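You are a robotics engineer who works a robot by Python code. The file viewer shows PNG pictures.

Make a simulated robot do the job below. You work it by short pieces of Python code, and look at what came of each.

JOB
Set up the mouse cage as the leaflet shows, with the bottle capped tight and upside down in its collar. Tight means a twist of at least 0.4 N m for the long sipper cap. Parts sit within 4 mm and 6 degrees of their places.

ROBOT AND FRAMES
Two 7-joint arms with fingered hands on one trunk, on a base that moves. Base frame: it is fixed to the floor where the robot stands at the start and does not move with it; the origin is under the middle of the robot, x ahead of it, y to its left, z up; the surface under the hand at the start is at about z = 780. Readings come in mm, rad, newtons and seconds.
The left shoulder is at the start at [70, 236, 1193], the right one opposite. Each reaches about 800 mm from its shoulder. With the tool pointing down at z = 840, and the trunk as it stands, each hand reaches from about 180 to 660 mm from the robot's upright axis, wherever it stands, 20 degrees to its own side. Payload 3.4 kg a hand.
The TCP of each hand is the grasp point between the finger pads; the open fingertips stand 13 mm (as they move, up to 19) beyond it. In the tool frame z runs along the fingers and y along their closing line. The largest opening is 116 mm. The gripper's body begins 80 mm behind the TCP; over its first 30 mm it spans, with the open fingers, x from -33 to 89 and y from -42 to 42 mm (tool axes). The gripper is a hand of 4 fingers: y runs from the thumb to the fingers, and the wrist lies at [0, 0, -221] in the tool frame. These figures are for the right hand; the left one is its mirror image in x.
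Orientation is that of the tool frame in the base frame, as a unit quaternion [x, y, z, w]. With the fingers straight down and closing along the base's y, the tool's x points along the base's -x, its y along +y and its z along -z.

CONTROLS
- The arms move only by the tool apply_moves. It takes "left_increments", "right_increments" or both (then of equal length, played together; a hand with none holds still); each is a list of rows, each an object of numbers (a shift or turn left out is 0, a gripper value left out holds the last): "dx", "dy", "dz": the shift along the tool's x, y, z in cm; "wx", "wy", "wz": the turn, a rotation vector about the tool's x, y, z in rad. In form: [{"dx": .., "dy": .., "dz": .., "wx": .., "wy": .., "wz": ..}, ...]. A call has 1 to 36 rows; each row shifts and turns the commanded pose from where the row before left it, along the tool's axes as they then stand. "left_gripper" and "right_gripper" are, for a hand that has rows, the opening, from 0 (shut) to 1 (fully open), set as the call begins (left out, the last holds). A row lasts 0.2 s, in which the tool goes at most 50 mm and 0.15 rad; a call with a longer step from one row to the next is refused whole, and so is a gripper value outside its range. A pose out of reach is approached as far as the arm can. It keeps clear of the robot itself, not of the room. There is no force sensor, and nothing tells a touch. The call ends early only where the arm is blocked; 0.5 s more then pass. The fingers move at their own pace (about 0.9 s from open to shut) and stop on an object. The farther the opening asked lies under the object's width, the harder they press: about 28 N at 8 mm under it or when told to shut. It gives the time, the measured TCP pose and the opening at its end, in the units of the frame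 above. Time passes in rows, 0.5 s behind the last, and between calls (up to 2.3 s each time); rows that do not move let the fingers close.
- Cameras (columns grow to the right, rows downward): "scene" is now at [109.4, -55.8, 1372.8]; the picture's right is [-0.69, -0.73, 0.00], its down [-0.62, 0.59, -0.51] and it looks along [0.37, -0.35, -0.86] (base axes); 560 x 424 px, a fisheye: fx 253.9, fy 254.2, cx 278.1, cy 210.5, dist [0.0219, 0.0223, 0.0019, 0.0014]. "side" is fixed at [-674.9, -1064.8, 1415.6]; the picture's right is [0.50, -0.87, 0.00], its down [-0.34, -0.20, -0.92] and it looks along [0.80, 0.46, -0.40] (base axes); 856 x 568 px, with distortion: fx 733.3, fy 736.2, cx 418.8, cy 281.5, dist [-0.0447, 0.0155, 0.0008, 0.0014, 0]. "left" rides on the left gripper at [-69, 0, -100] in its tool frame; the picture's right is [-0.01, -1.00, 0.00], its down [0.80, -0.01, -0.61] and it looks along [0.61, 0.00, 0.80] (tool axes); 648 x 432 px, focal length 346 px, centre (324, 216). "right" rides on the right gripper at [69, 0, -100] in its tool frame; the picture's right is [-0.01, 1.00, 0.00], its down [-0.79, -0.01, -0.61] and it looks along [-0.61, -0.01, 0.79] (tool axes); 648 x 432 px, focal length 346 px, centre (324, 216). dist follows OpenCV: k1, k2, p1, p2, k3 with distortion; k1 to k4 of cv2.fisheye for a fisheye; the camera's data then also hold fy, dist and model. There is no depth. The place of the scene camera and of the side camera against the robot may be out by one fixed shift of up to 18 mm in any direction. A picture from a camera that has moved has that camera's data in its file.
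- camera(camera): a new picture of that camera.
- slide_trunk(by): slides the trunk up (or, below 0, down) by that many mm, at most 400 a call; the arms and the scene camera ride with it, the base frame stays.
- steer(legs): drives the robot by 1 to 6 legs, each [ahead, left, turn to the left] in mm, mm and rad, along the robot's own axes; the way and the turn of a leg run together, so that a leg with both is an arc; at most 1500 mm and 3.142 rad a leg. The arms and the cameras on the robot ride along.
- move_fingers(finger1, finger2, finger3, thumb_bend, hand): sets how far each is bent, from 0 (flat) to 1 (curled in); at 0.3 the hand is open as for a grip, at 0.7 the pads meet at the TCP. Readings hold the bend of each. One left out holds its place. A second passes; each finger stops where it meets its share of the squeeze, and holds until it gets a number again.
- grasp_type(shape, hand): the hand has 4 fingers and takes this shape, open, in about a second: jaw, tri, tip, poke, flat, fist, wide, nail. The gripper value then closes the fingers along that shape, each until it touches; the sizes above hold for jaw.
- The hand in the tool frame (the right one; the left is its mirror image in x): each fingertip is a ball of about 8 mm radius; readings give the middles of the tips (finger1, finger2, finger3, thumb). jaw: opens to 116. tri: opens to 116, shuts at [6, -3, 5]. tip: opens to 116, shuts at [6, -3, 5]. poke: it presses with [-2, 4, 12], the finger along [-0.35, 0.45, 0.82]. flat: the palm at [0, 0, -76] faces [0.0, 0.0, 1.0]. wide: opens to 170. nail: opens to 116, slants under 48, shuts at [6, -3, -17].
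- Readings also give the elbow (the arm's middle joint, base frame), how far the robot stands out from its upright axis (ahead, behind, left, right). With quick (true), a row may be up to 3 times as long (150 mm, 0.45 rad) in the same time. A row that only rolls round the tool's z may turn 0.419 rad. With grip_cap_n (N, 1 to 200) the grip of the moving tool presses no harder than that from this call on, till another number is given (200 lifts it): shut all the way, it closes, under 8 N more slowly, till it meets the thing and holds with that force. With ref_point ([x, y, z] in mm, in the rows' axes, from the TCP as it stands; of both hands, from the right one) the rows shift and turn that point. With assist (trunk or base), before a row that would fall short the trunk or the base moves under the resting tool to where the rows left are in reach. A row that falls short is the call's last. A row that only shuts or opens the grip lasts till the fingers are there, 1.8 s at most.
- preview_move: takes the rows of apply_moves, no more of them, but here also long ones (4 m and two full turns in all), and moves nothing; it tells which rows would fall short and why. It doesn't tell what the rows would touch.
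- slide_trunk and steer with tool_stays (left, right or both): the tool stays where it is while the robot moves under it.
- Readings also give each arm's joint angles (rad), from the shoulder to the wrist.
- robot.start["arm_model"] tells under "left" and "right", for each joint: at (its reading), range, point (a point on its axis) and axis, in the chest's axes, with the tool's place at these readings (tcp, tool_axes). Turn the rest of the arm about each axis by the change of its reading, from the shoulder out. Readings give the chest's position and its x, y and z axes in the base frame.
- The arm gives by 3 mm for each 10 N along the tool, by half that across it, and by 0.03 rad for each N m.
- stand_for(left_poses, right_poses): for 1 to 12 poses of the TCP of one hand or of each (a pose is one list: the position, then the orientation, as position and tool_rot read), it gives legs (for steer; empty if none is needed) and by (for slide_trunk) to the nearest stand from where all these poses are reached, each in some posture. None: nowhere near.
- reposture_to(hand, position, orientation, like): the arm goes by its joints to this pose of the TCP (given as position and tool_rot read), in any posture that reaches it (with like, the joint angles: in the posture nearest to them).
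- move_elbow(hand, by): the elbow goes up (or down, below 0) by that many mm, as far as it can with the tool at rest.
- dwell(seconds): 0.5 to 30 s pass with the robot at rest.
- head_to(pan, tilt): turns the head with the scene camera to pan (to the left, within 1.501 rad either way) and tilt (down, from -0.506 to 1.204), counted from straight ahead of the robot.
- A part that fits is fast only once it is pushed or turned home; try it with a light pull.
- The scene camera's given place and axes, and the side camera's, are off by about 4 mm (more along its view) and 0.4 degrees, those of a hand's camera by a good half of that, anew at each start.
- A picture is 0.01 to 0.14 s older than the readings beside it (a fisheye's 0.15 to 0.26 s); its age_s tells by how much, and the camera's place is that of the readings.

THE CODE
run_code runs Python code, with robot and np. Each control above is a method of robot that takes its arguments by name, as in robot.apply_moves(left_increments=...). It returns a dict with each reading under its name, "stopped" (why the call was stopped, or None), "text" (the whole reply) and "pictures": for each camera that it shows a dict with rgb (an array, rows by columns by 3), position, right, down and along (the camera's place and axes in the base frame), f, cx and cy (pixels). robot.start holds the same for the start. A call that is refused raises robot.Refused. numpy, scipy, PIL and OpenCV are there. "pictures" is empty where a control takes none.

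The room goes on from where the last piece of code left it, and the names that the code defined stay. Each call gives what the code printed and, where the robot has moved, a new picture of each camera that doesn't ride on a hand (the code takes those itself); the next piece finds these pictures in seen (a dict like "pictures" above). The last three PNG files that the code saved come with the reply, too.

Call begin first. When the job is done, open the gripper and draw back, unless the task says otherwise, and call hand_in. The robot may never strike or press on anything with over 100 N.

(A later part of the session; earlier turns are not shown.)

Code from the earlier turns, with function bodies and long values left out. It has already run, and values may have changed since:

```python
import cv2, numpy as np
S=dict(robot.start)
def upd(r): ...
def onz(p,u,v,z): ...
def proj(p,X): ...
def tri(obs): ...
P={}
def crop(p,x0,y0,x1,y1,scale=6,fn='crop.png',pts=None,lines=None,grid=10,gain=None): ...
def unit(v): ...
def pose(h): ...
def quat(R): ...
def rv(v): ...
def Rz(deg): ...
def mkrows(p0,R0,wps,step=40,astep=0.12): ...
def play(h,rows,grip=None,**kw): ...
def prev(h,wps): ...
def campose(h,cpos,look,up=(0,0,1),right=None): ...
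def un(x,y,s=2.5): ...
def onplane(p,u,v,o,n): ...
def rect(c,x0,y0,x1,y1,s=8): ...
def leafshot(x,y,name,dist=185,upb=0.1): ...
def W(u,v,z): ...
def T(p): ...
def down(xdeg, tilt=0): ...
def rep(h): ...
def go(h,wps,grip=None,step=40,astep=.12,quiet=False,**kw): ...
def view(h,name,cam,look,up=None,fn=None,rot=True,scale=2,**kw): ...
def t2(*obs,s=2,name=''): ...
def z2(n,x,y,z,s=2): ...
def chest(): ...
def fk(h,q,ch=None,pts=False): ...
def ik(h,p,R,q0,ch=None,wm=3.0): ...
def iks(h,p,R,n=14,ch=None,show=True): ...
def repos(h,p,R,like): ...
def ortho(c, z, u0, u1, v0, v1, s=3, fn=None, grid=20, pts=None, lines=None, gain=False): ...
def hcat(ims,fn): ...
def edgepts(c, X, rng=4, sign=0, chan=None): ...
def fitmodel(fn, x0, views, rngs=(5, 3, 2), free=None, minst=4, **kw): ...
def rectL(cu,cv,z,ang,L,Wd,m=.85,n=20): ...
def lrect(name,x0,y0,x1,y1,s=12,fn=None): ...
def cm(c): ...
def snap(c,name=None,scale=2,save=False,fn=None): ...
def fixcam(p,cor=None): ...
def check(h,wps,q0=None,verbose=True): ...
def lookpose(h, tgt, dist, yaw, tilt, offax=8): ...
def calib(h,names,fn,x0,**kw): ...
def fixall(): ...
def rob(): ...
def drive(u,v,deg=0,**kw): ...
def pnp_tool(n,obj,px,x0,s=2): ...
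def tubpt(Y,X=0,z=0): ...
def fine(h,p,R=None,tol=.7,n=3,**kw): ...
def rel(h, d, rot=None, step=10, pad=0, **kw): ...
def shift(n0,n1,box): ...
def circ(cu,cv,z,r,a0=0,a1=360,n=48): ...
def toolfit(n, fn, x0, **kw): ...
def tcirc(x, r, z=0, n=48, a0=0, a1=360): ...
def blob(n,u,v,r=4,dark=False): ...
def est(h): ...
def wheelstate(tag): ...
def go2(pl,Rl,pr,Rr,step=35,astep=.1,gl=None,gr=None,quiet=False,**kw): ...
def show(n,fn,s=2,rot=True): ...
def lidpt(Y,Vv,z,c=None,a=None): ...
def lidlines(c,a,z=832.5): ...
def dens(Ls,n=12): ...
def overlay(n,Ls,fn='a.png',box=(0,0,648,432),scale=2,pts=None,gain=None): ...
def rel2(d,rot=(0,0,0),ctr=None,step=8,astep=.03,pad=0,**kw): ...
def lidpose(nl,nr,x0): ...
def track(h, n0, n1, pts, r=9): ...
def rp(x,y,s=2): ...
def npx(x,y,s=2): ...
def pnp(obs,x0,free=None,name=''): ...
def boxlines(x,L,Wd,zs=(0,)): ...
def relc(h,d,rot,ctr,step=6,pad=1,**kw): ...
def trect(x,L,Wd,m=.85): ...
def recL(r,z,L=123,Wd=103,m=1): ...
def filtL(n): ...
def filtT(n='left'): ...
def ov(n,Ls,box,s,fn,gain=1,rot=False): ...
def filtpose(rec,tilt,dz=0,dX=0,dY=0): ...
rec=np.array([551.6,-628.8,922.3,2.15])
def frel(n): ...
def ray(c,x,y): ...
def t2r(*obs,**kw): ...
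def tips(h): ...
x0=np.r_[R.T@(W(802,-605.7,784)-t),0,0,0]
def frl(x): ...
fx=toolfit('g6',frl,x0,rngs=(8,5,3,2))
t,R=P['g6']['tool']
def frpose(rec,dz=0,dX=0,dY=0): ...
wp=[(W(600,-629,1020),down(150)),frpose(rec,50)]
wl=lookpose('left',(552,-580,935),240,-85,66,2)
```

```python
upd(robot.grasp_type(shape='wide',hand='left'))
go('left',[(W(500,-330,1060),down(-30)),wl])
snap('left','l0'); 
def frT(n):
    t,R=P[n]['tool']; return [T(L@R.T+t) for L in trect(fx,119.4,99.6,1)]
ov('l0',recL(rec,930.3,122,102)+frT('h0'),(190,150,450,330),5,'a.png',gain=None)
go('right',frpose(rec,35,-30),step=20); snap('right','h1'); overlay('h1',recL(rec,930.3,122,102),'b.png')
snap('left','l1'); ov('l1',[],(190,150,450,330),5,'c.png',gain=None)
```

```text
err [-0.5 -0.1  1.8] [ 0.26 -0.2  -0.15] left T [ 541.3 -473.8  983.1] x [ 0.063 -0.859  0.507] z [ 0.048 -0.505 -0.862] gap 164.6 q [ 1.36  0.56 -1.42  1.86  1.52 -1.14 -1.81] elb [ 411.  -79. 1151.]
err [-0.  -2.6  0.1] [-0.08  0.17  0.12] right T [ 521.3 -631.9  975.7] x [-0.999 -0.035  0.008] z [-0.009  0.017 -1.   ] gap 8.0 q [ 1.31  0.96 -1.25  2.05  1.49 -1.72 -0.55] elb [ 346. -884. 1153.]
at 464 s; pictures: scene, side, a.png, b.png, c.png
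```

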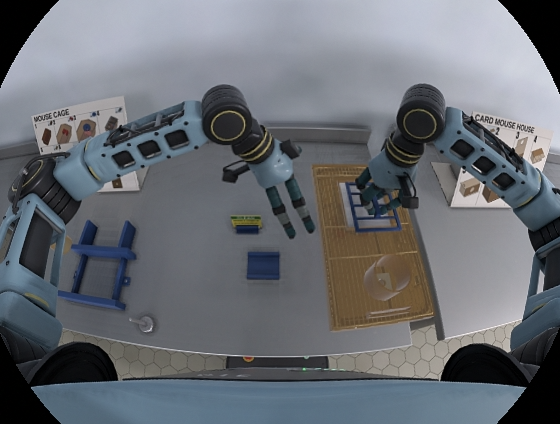

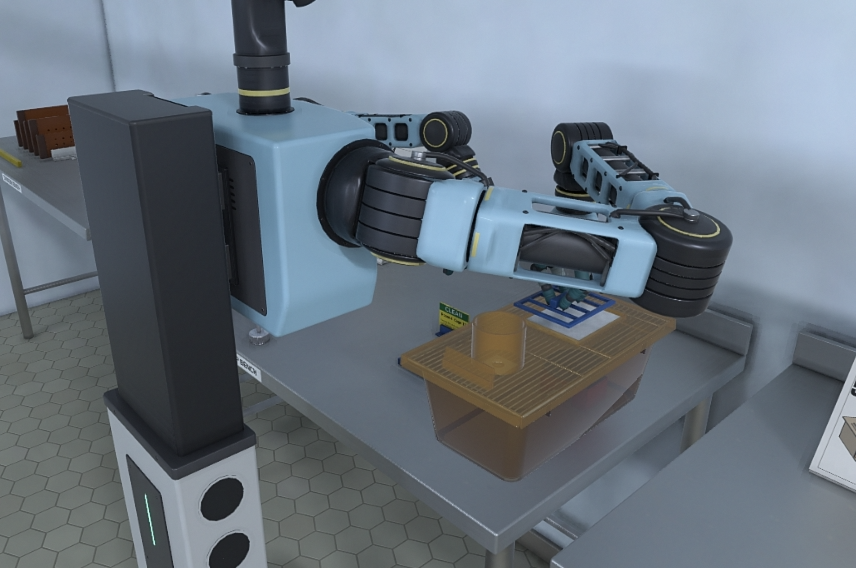

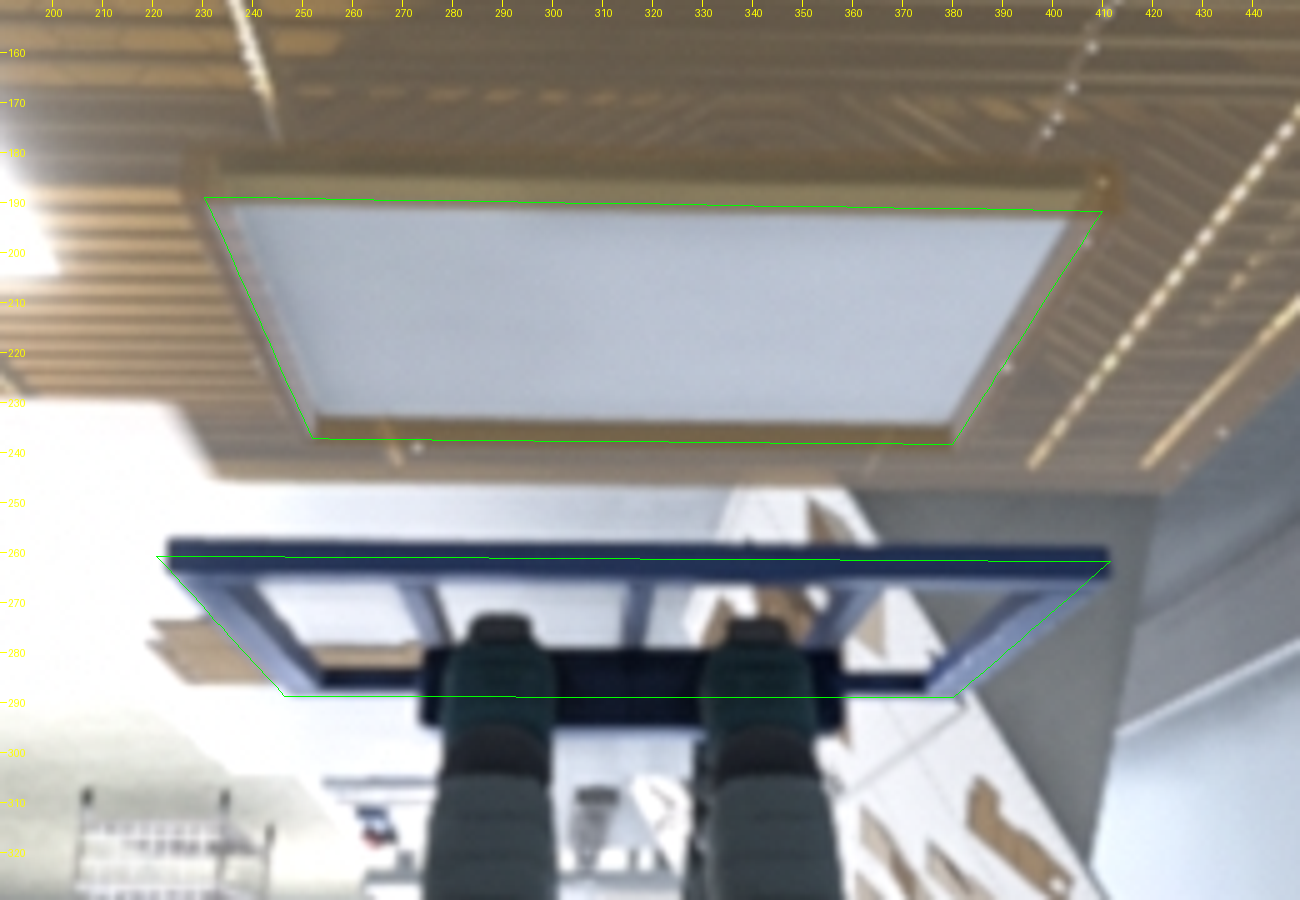

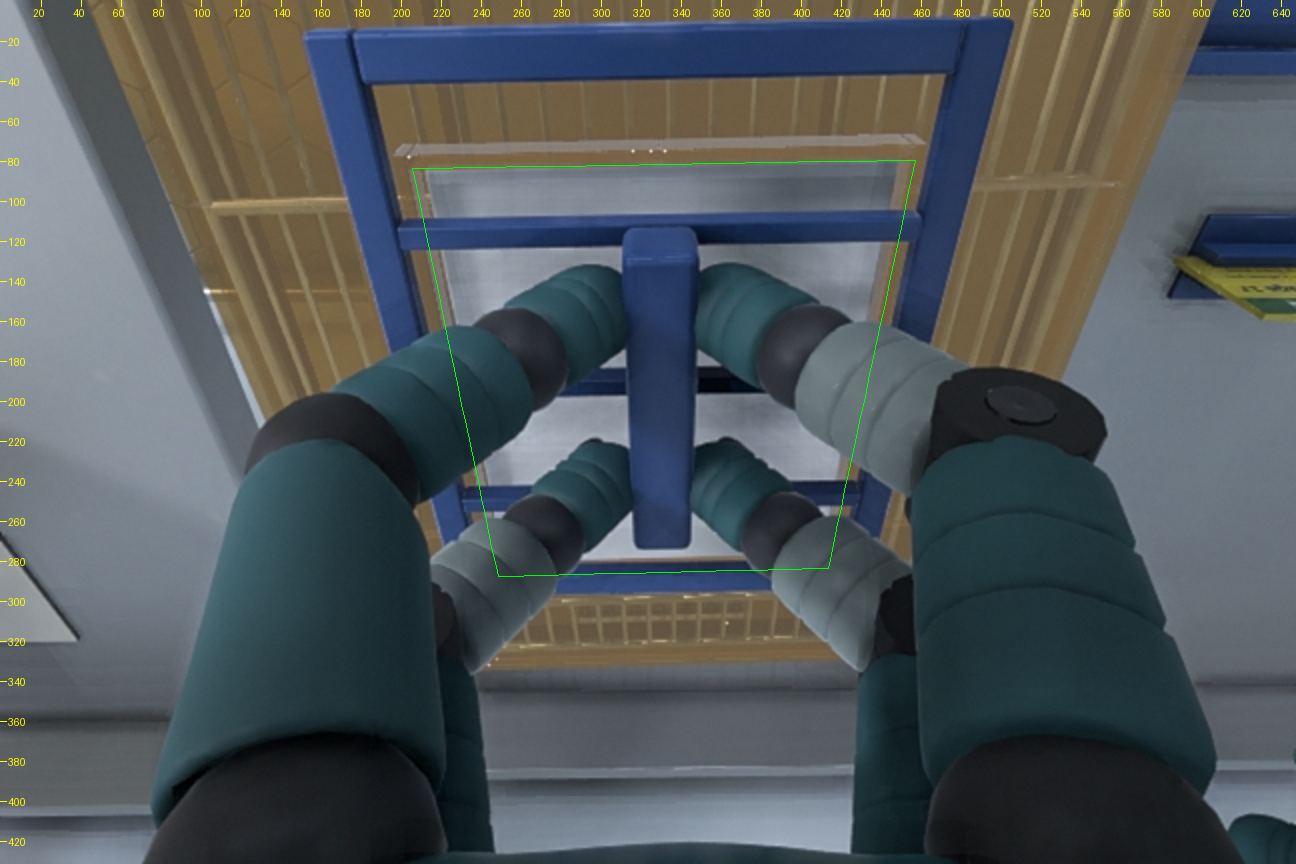

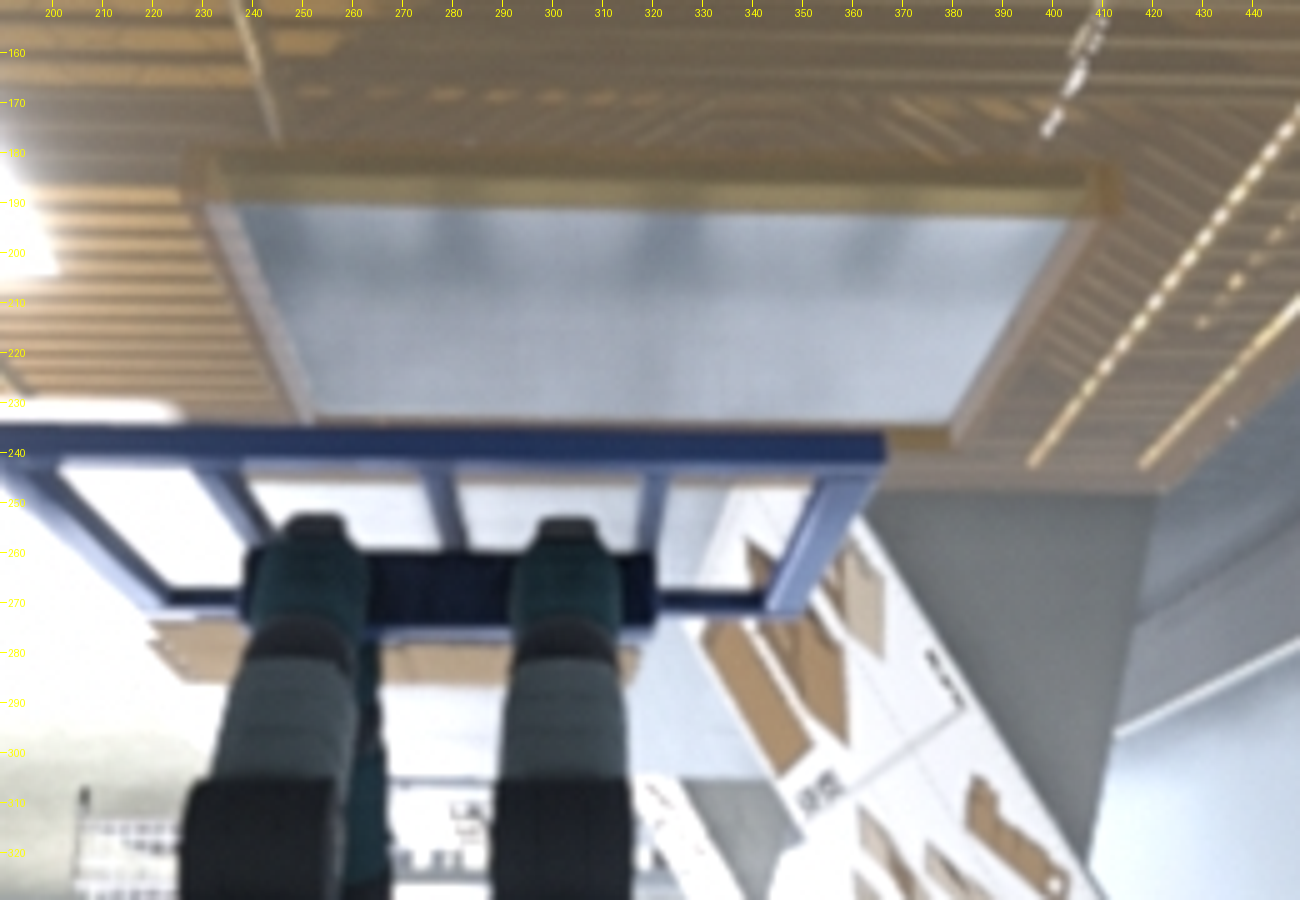

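```python
def frl(x,L=119.2,Wd=99.2):
    R=rv(np.radians(x[3:6])); Ls=[]
    t=np.linspace(0,1,14)[:,None]; a_,b_=L/2,Wd/2
    for a,b in [((a_,-45),(a_,45)),((10,b_),(56,b_)),((10,-b_),(56,-b_)),((-a_,-25),(-a_,25))]:
        Q=np.array(a)*(1-t)+np.array(b)*t; Ls.append(np.c_[Q,np.zeros(len(Q))]@R.T+x[:3])
    return Ls
fx=toolfit('h1',frl,fx)
w=frpose(rec,20); go('right',w,step=15); w=frpose(rec,9); go('right',w,step=6); fine('right',*w,n=1)
def frrel(n):
    t,R=P[n]['tool']; Rf=rv(np.radians(fx[3:6]))
    out=np.array([Rz(-rec[3])@(T(t+R@(fx[:3]+Rf@np.array(q,float)))-rec[:3]) for q in [(-59.6,49.6,4),(-59.6,-49.6,4),(59.6,49.6,4),(59.6,-49.6,4)]]); print(out.round(1))
snap('right','h2'); snap('left','l2'); frrel('h2')
ov('l2',[],(200,160,440,280),5,'a.png',gain=None)
ov('h2',recL(rec,930.3,128,108),(120,0,540,180),3,'b.png',gain=1)
```

```text
fit [ 0.04 -0.87 10.91  0.35 -0.75 -0.37] mad 0.17 {'h1': [-0.0, 0.0, -0.1, -0.1]}
err [ 0.9  1.2 -0.2] [-0.22 -0.05 -0.24] right T [ 552.6 -626.8  960. ] x [-1.    -0.027  0.012] z [-0.013  0.002 -1.   ] gap 8.0 q [ 1.3   0.87 -1.28  1.9   1.44 -1.71 -0.59] elb [ 365. -865. 1145.]
err [0.2 0.4 1. ] [-0.18 -0.27 -0.36] right T [ 551.9 -627.5  950.2] x [-1.    -0.025  0.009] z [-0.009  0.003 -1.   ] gap 8.0 q [ 1.28  0.88 -1.29  1.91  1.42 -1.69 -0.6 ] elb [ 364. -868. 1144.]
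fine err [-0.2  0.  -0.6] [ 0.17 -0.21  0.22]
[[ 58.8  49.6  11.1]
 [ 59.1 -49.6  10.7]
 [-60.4  49.2  10.6]
 [-60.1 -50.   10.2]]
at 466 s; pictures: scene, side, a.png, b.png
```

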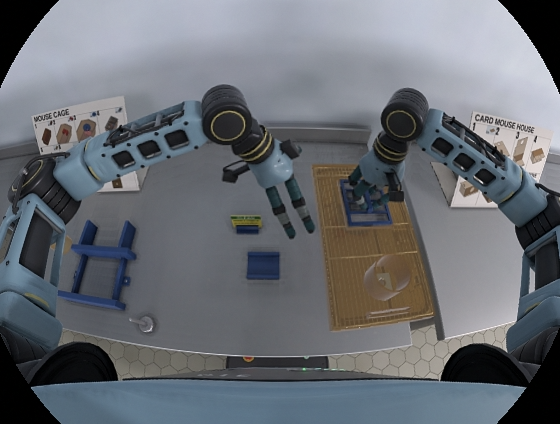

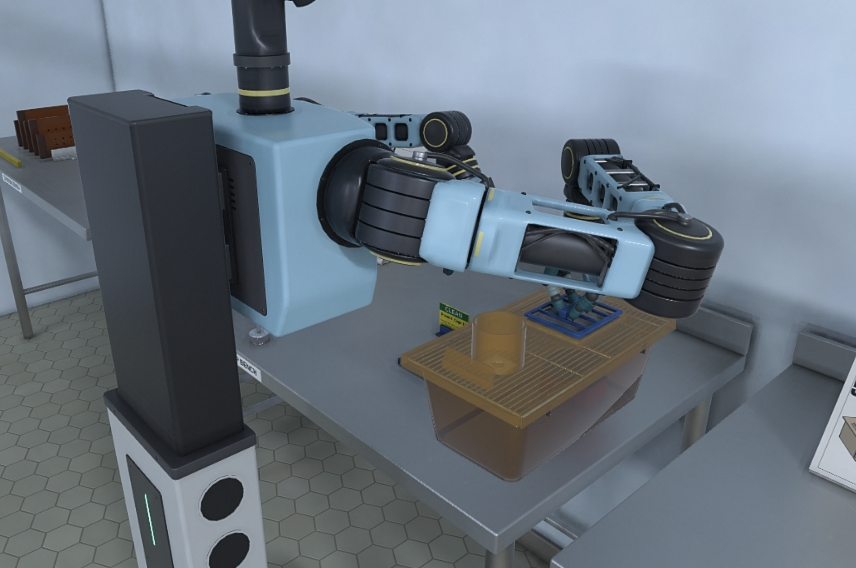

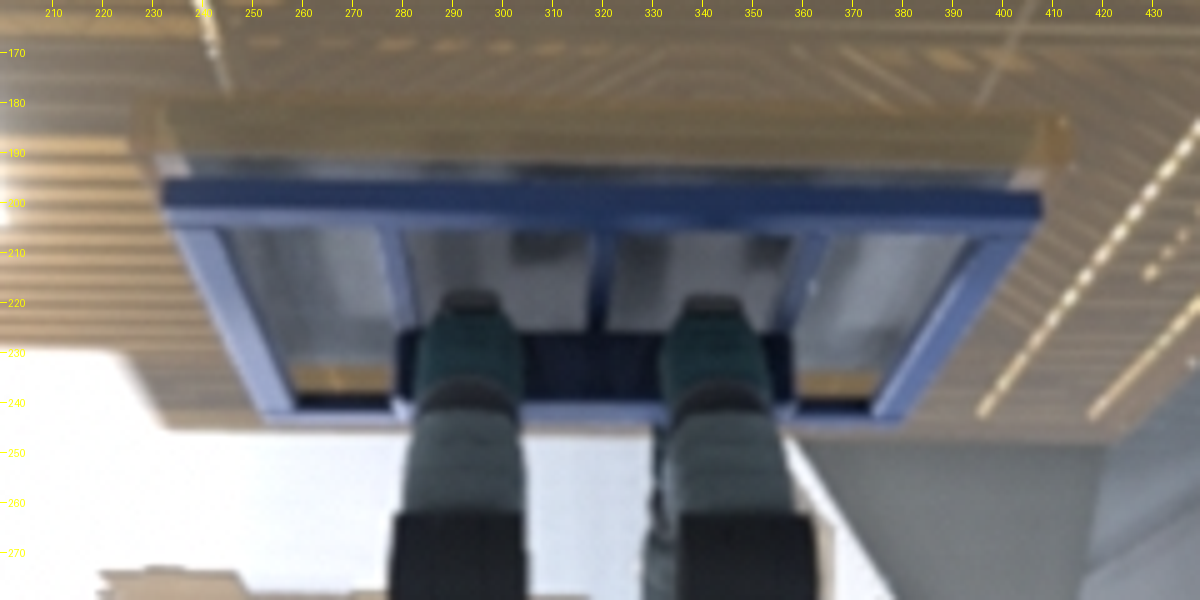

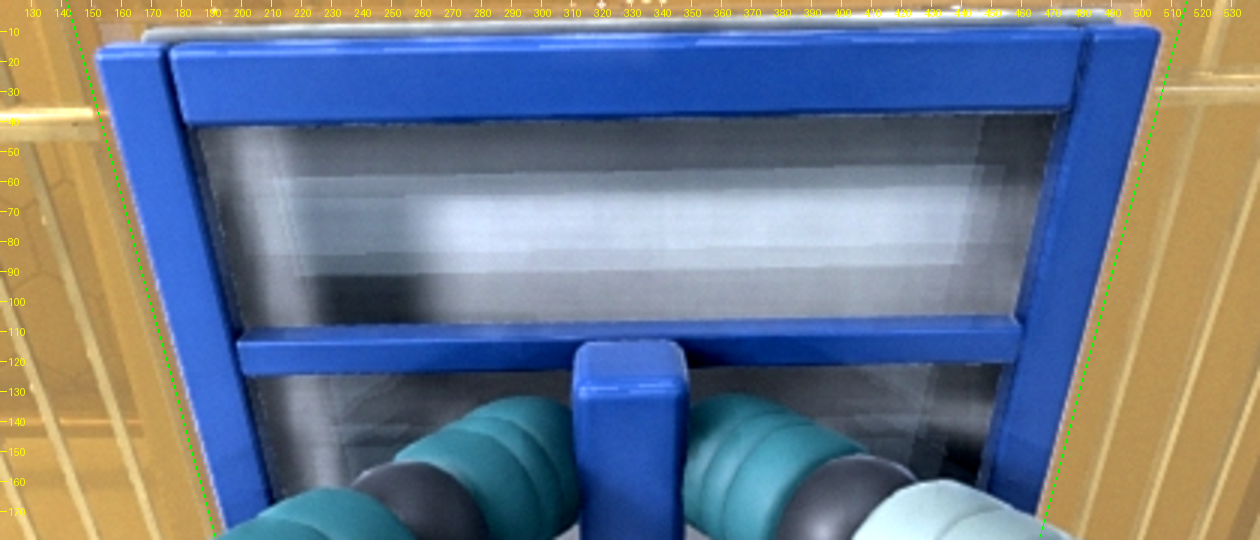

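```python
for i in range(2):
    rel('right',(0,0,-3),step=1.5,pad=1); snap('right','h3'); fx=toolfit('h3',frl,fx); frrel('h3')
snap('left','l3')
ov('l3',[],(200,160,440,280),5,'a.png',gain=None)
ov('h3',[],(120,0,540,180),3,'b.png',gain=1)
```

```text
rel [ 0  0 -3] -> [-0.  -0.9 -4.3] at [ 551.5 -628.8  944.3] rot [0. 0. 0.] gap 8.0
fit [ 0.89 -1.14 10.4   0.35 -0.83 -0.28] mad 0.14 {'h3': [0.1, 0.0, -0.0, -0.0]}
[[ 58.6  49.1   8. ]
 [ 58.7 -50.1   7.6]
 [-60.6  49.    7.4]
 [-60.5 -50.2   7. ]]
rel [ 0  0 -3] -> [-0.3  0.1 -2.1] at [ 551.2 -628.7  942.2] rot [0. 0. 0.] gap 8.0
fit [-0.05 -0.85 11.03  0.3  -0.83 -0.55] mad 0.09 {'h3': [0.0, 0.0, -0.1, -0.1]}
[[ 59.2  49.7   5. ]
 [ 59.8 -49.5   4.5]
 [-60.   49.    4.4]
 [-59.4 -50.2   3.8]]
at 468 s; pictures: scene, side, a.png, b.png
```

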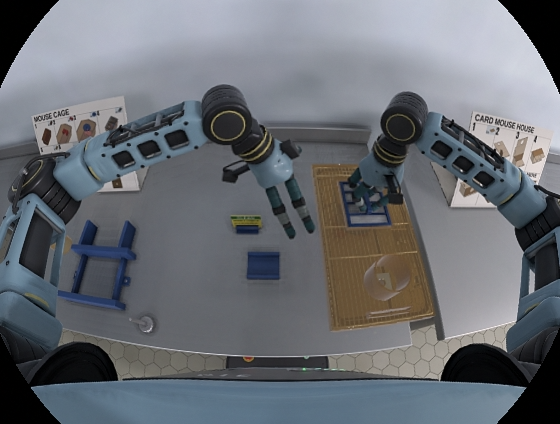

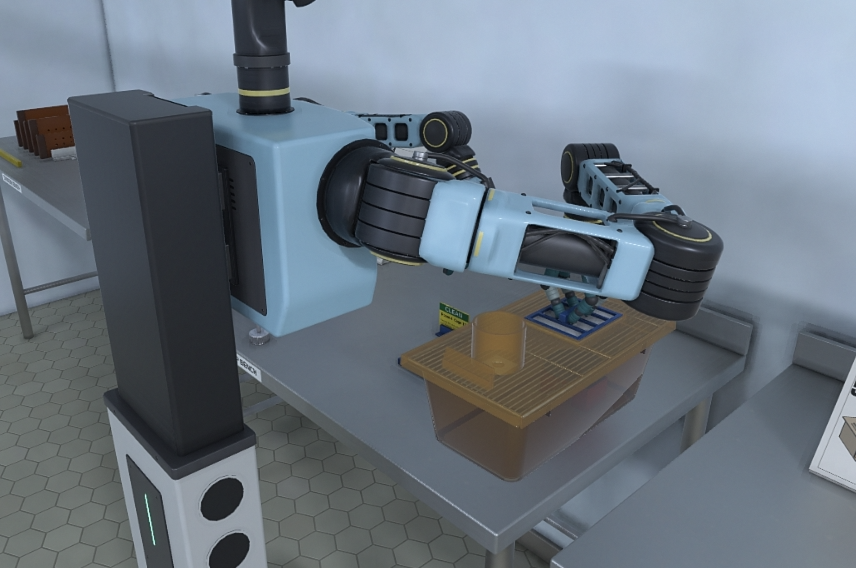

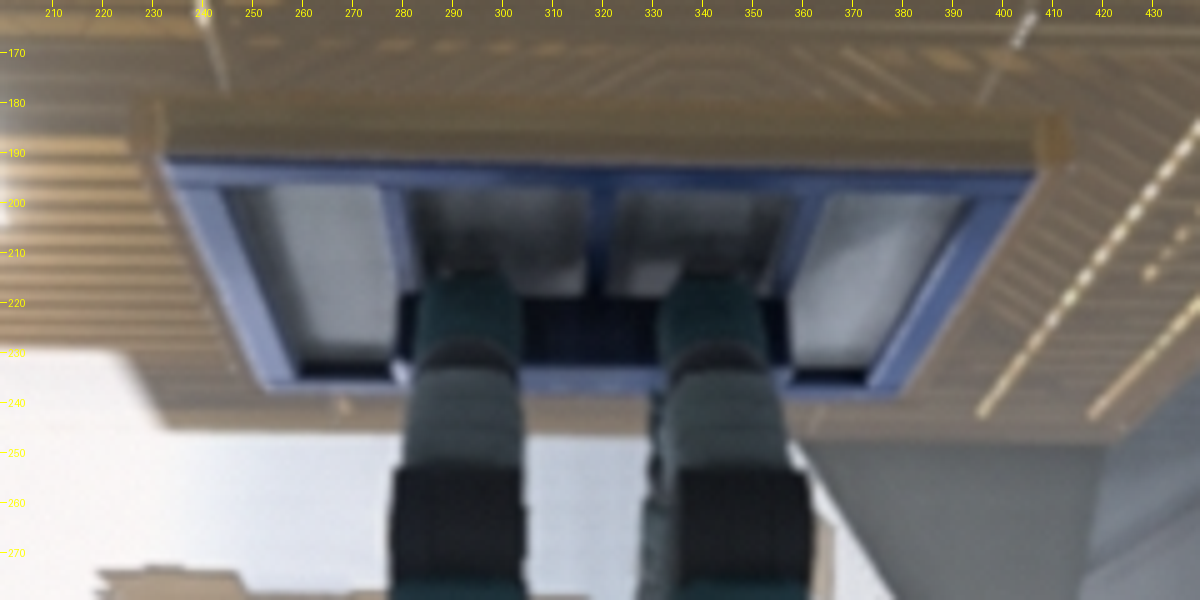

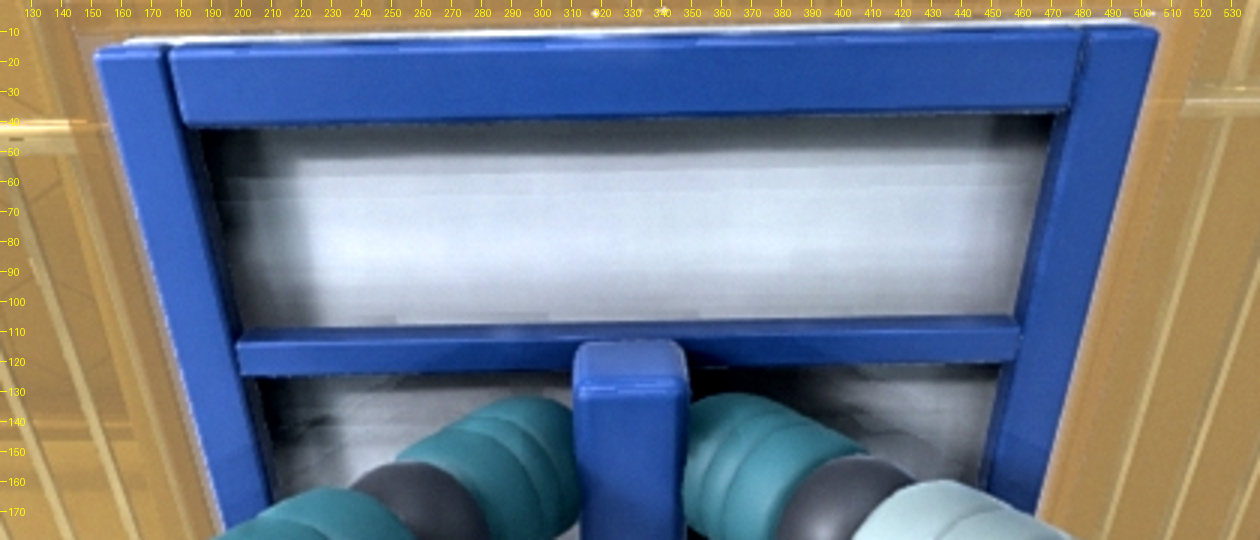

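```python
for i in range(3):
    rel('right',(0,0,-1.6),step=1.5,pad=1); snap('right','h4'); fx=toolfit('h4',frl,fx); frrel('h4')
snap('left','l4')
ov('l4',[],(200,160,440,280),5,'a.png',gain=None)
ov('h4',[],(120,0,540,180),3,'b.png',gain=1)
```

```text
rel [ 0.   0.  -1.6] -> [-0.1  0.2 -0.1] at [ 551.1 -628.6  942.1] rot [-0.09 -0.13 -0.  ] gap 8.0
fit [-0.04 -0.97 10.73  0.54 -0.79 -0.52] mad 0.07 {'h4': [0.0, 0.0, -0.0, -0.1]}
[[ 59.2  49.7   5.1]
 [ 59.8 -49.5   5.1]
 [-60.   49.    4.3]
 [-59.4 -50.2   4.3]]
rel [ 0.   0.  -1.6] -> [ 0.1  0.1 -0.3] at [ 551.2 -628.4  941.8] rot [ 0.28  0.4  -0.11] gap 8.2
fit [-0.09 -0.98 10.48  0.55 -1.09 -0.57] mad 0.08 {'h4': [0.0, 0.0, -0.0, -0.0]}
[[ 59.   49.6   4.7]
 [ 59.5 -49.6   4.6]
 [-60.2  49.    4. ]
 [-59.7 -50.2   3.9]]
rel [ 0.   0.  -1.6] -> [ 0.   0.  -0.1] at [ 551.2 -628.4  941.7] rot [-0.09 -0.13 -0.  ] gap 8.3
fit [-0.06 -1.04 10.35  0.5  -1.1  -0.56] mad 0.09 {'h4': [0.0, 0.0, -0.0, -0.0]}
[[ 59.   49.5   4.8]
 [ 59.5 -49.7   4.7]
 [-60.2  48.9   4. ]
 [-59.7 -50.3   3.9]]
at 470 s; pictures: scene, side, a.png, b.png
```

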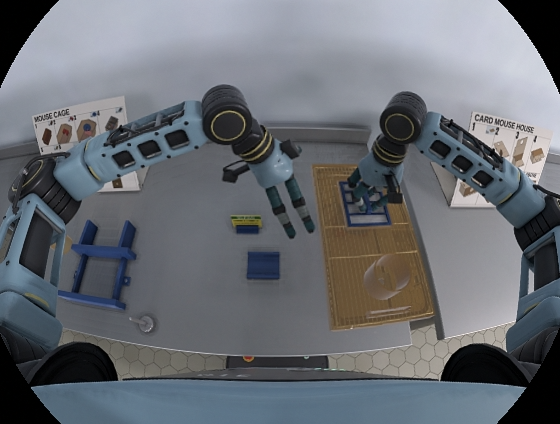

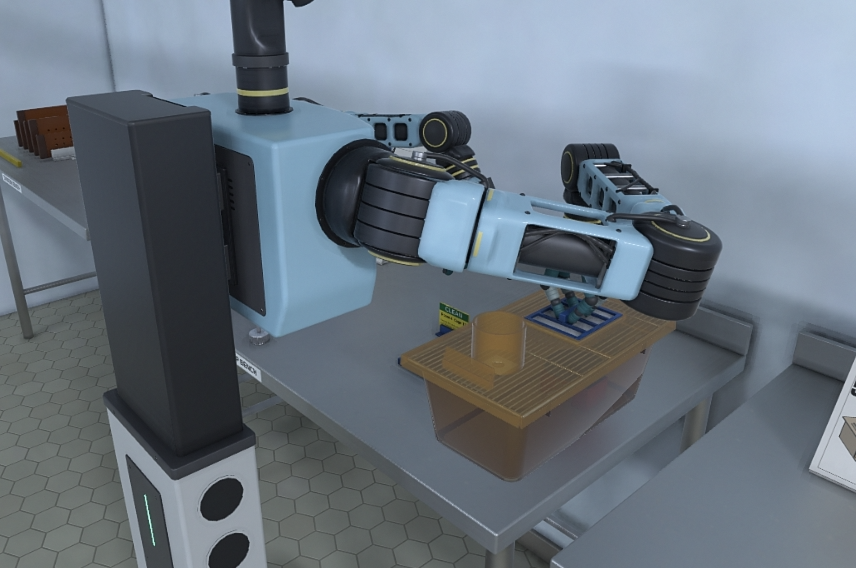

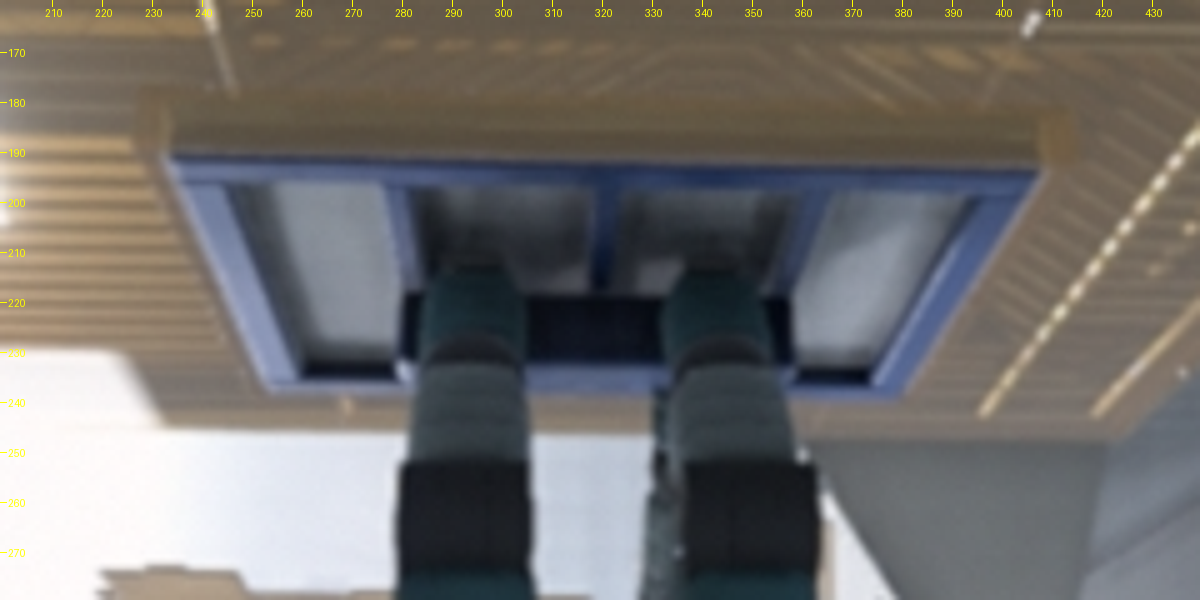

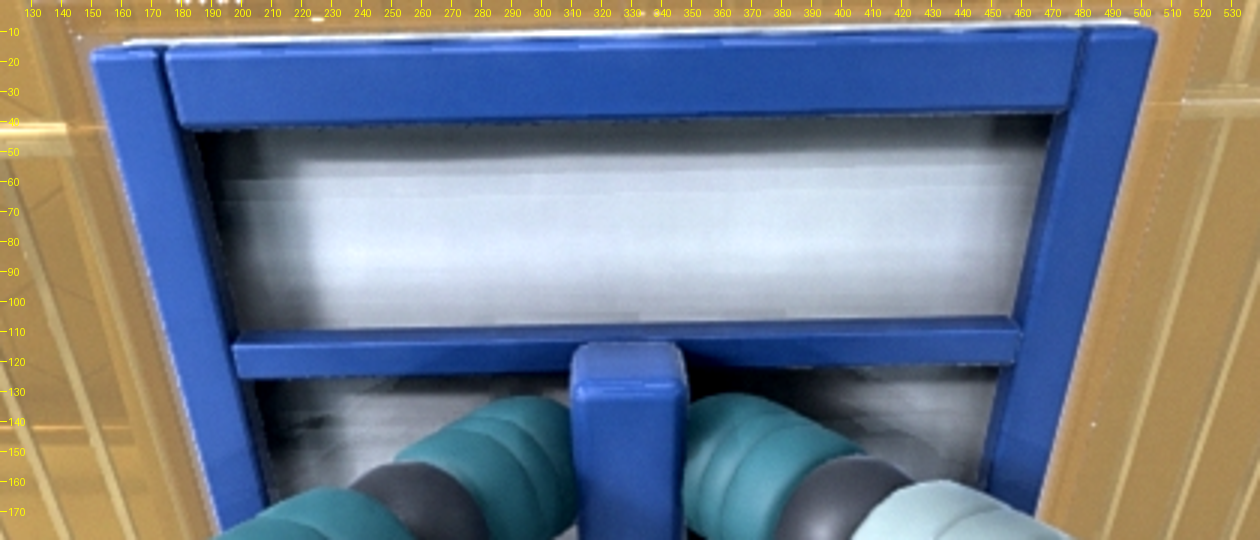

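```python
rel('right',(0,0,3),step=1.5,pad=1)
play('right',[dict(dx=0)]*4,0.25); rep('right')
rel('right',(0,0,40),step=10)
snap('left','l5'); snap('right','h5')
hcat([ov('l0',[],(215,170,425,250),6,'x.png',gain=None)],'a.png') if False else None
ov('l0',[],(215,170,425,250),6,'a.png',gain=None)
ov('l5',[],(215,170,425,250),6,'b.png',gain=None)
show('h5','c.png')
```

```text
rel [0 0 3] -> [0.  0.  0.2] at [ 551.2 -628.4  941.9] rot [-0.02  0.11  0.  ] gap 8.3
right T [ 551.5 -626.7  939.3] x [-0.999 -0.033  0.016] z [-0.016  0.011 -1.   ] gap 30.0 q [ 1.26  0.88 -1.29  1.9   1.41 -1.67 -0.61] elb [ 362. -868. 1136.]
rel [ 0  0 40] -> [-1.  -0.8 40.8] at [ 550.5 -627.5  980.1] rot [ 0.02 -0.11 -0.  ] gap 30.0
at 474 s; pictures: scene, side, a.png, b.png, c.png
```

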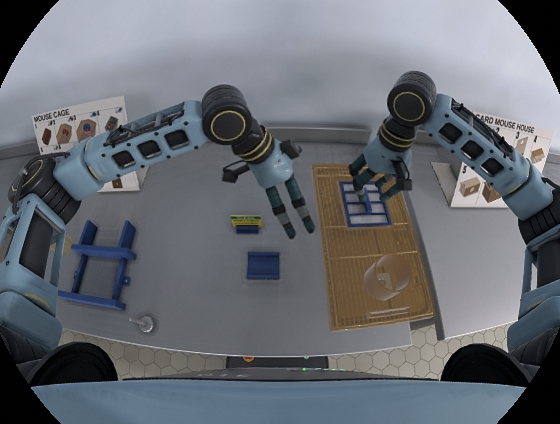

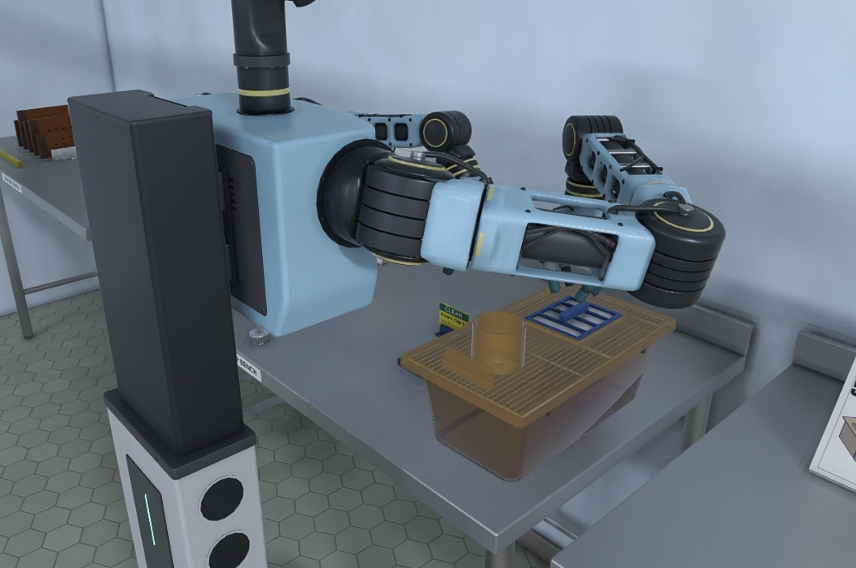

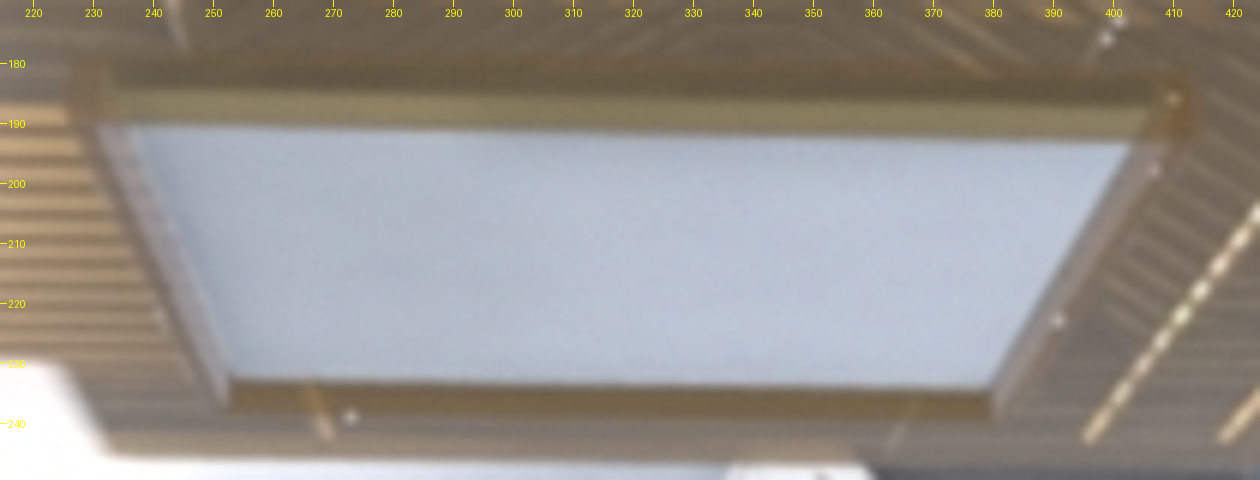

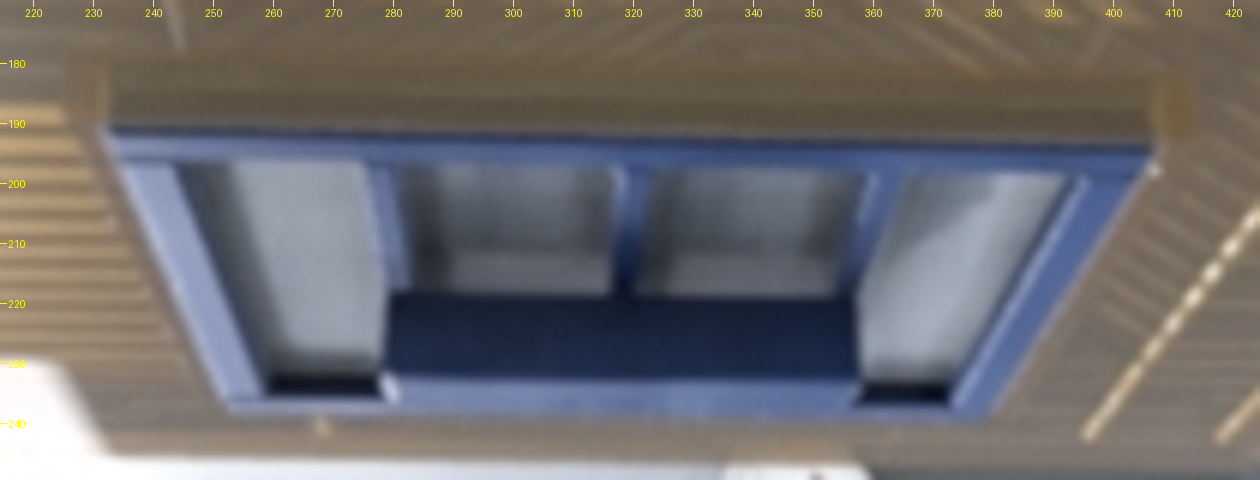

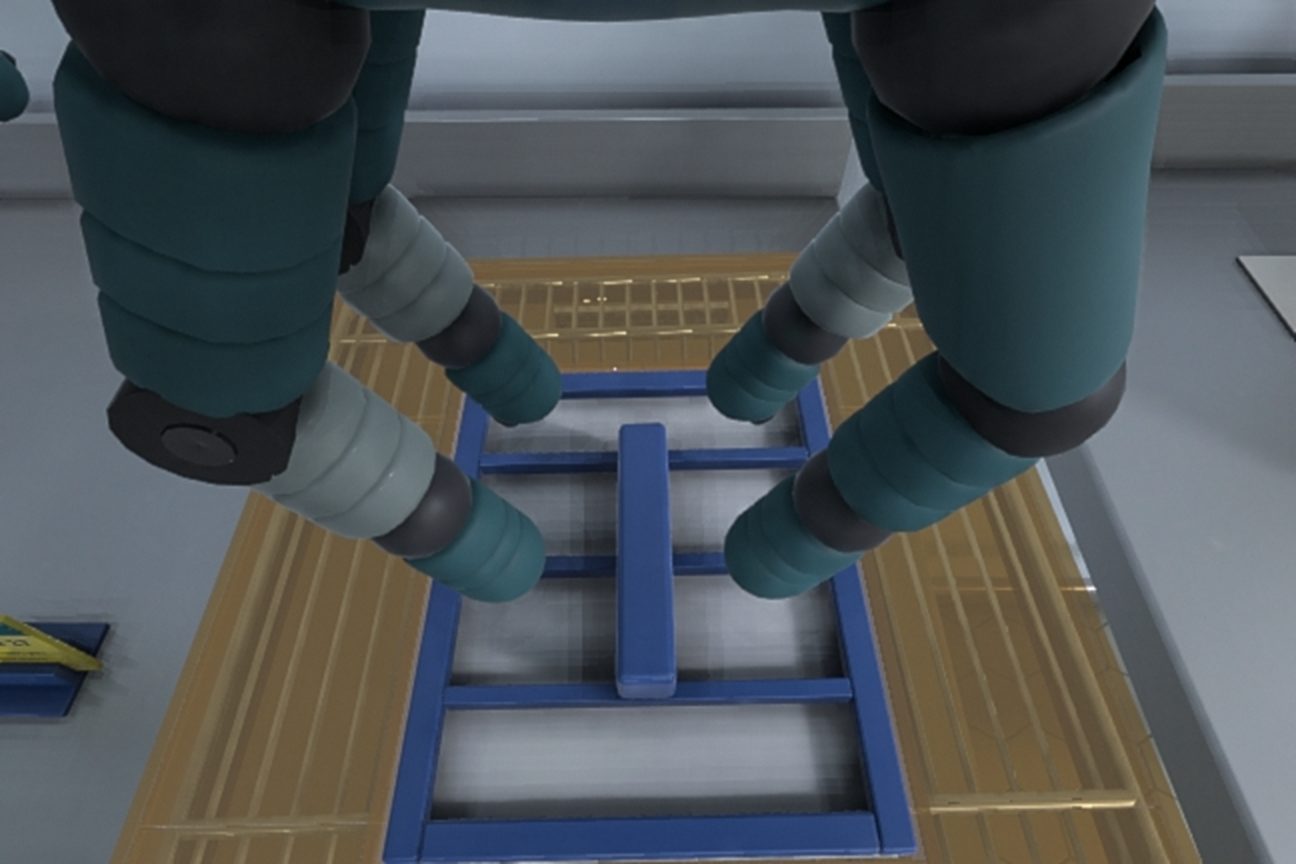

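```python
play('right',[dict(dx=0)]*6,0.0,grip_cap_n=200); rep('right')
go('right',(W(551.4,-628.8,962),down(182.3)),step=8); fine('right',W(551.4,-628.8,961),down(182.3),n=1)
for i in range(7):
    rel('right',(0,0,-2),step=2,pad=0)
snap('left','l6'); ov('l6',[],(215,170,425,290),6,'a.png',gain=None); print(S['right_fingertips'])
rel('right',(0,0,60),step=15)
snap('left','l7'); ov('l7',[],(215,170,425,250),6,'b.png',gain=None)
```

```text
right T [ 550.7 -627.1  980.4] x [-0.999 -0.033  0.016] z [-0.016  0.011 -1.   ] gap 0.0 q [ 1.32  0.87 -1.24  1.91  1.48 -1.75 -0.6 ] elb [ 365. -866. 1150.]
err [-0.5 -0.2 -0.4] [-0.25  0.07  0.05] right T [ 550.9 -629.   961.6] x [-0.999 -0.041  0.001] z [-0.001 -0.004 -1.   ] gap 0.0 q [ 1.29  0.88 -1.26  1.92  1.43 -1.72 -0.61] elb [ 367. -867. 1142.]
fine err [ 1.1 -1.  -0.3] [ 0.27 -0.18  0.16]
rel [ 0  0 -2] -> [-0.5  0.8 -1.9] at [ 552.  -629.   958.8] rot [-0.13  0.09 -0.  ] gap 0.0
rel [ 0  0 -2] -> [ 0.  -0.1 -0.3] at [ 552.  -629.1  958.5] rot [0. 0. 0.] gap 0.0
rel [ 0  0 -2] -> [-0.   0.1 -0.2] at [ 552.  -629.   958.3] rot [0.11 0.02 0.  ] gap 0.0
rel [ 0  0 -2] -> [0.4 0.1 1.7] at [ 552.4 -628.9  960. ] rot [0. 0. 0.] gap 0.0
rel [ 0  0 -2] -> [-0.   0.4 -0.3] at [ 552.3 -628.5  959.7] rot [0.11 0.02 0.  ] gap 0.0
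rel [ 0  0 -2] -> [-0.6  0.  -1.6] at [ 551.7 -628.5  958.1] rot [-0.02  0.11  0.  ] gap 0.0
rel [ 0  0 -2] -> [-0.   0.1 -0.1] at [ 551.7 -628.4  958. ] rot [-0.    0.   -0.11] gap 0.0
[[18.4, 5.4, 4.1], [-19.3, 3.9, 3.6], [-19.1, -4.8, 3.9], [18.6, -4.3, 4.1]]
rel [ 0  0 60] -> [ 1.3 -1.5 50. ] at [ 553.  -629.8 1008. ] rot [-0.14 -0.49  0.11] gap 0.0
at 482 s; pictures: scene, side, a.png, b.png
```

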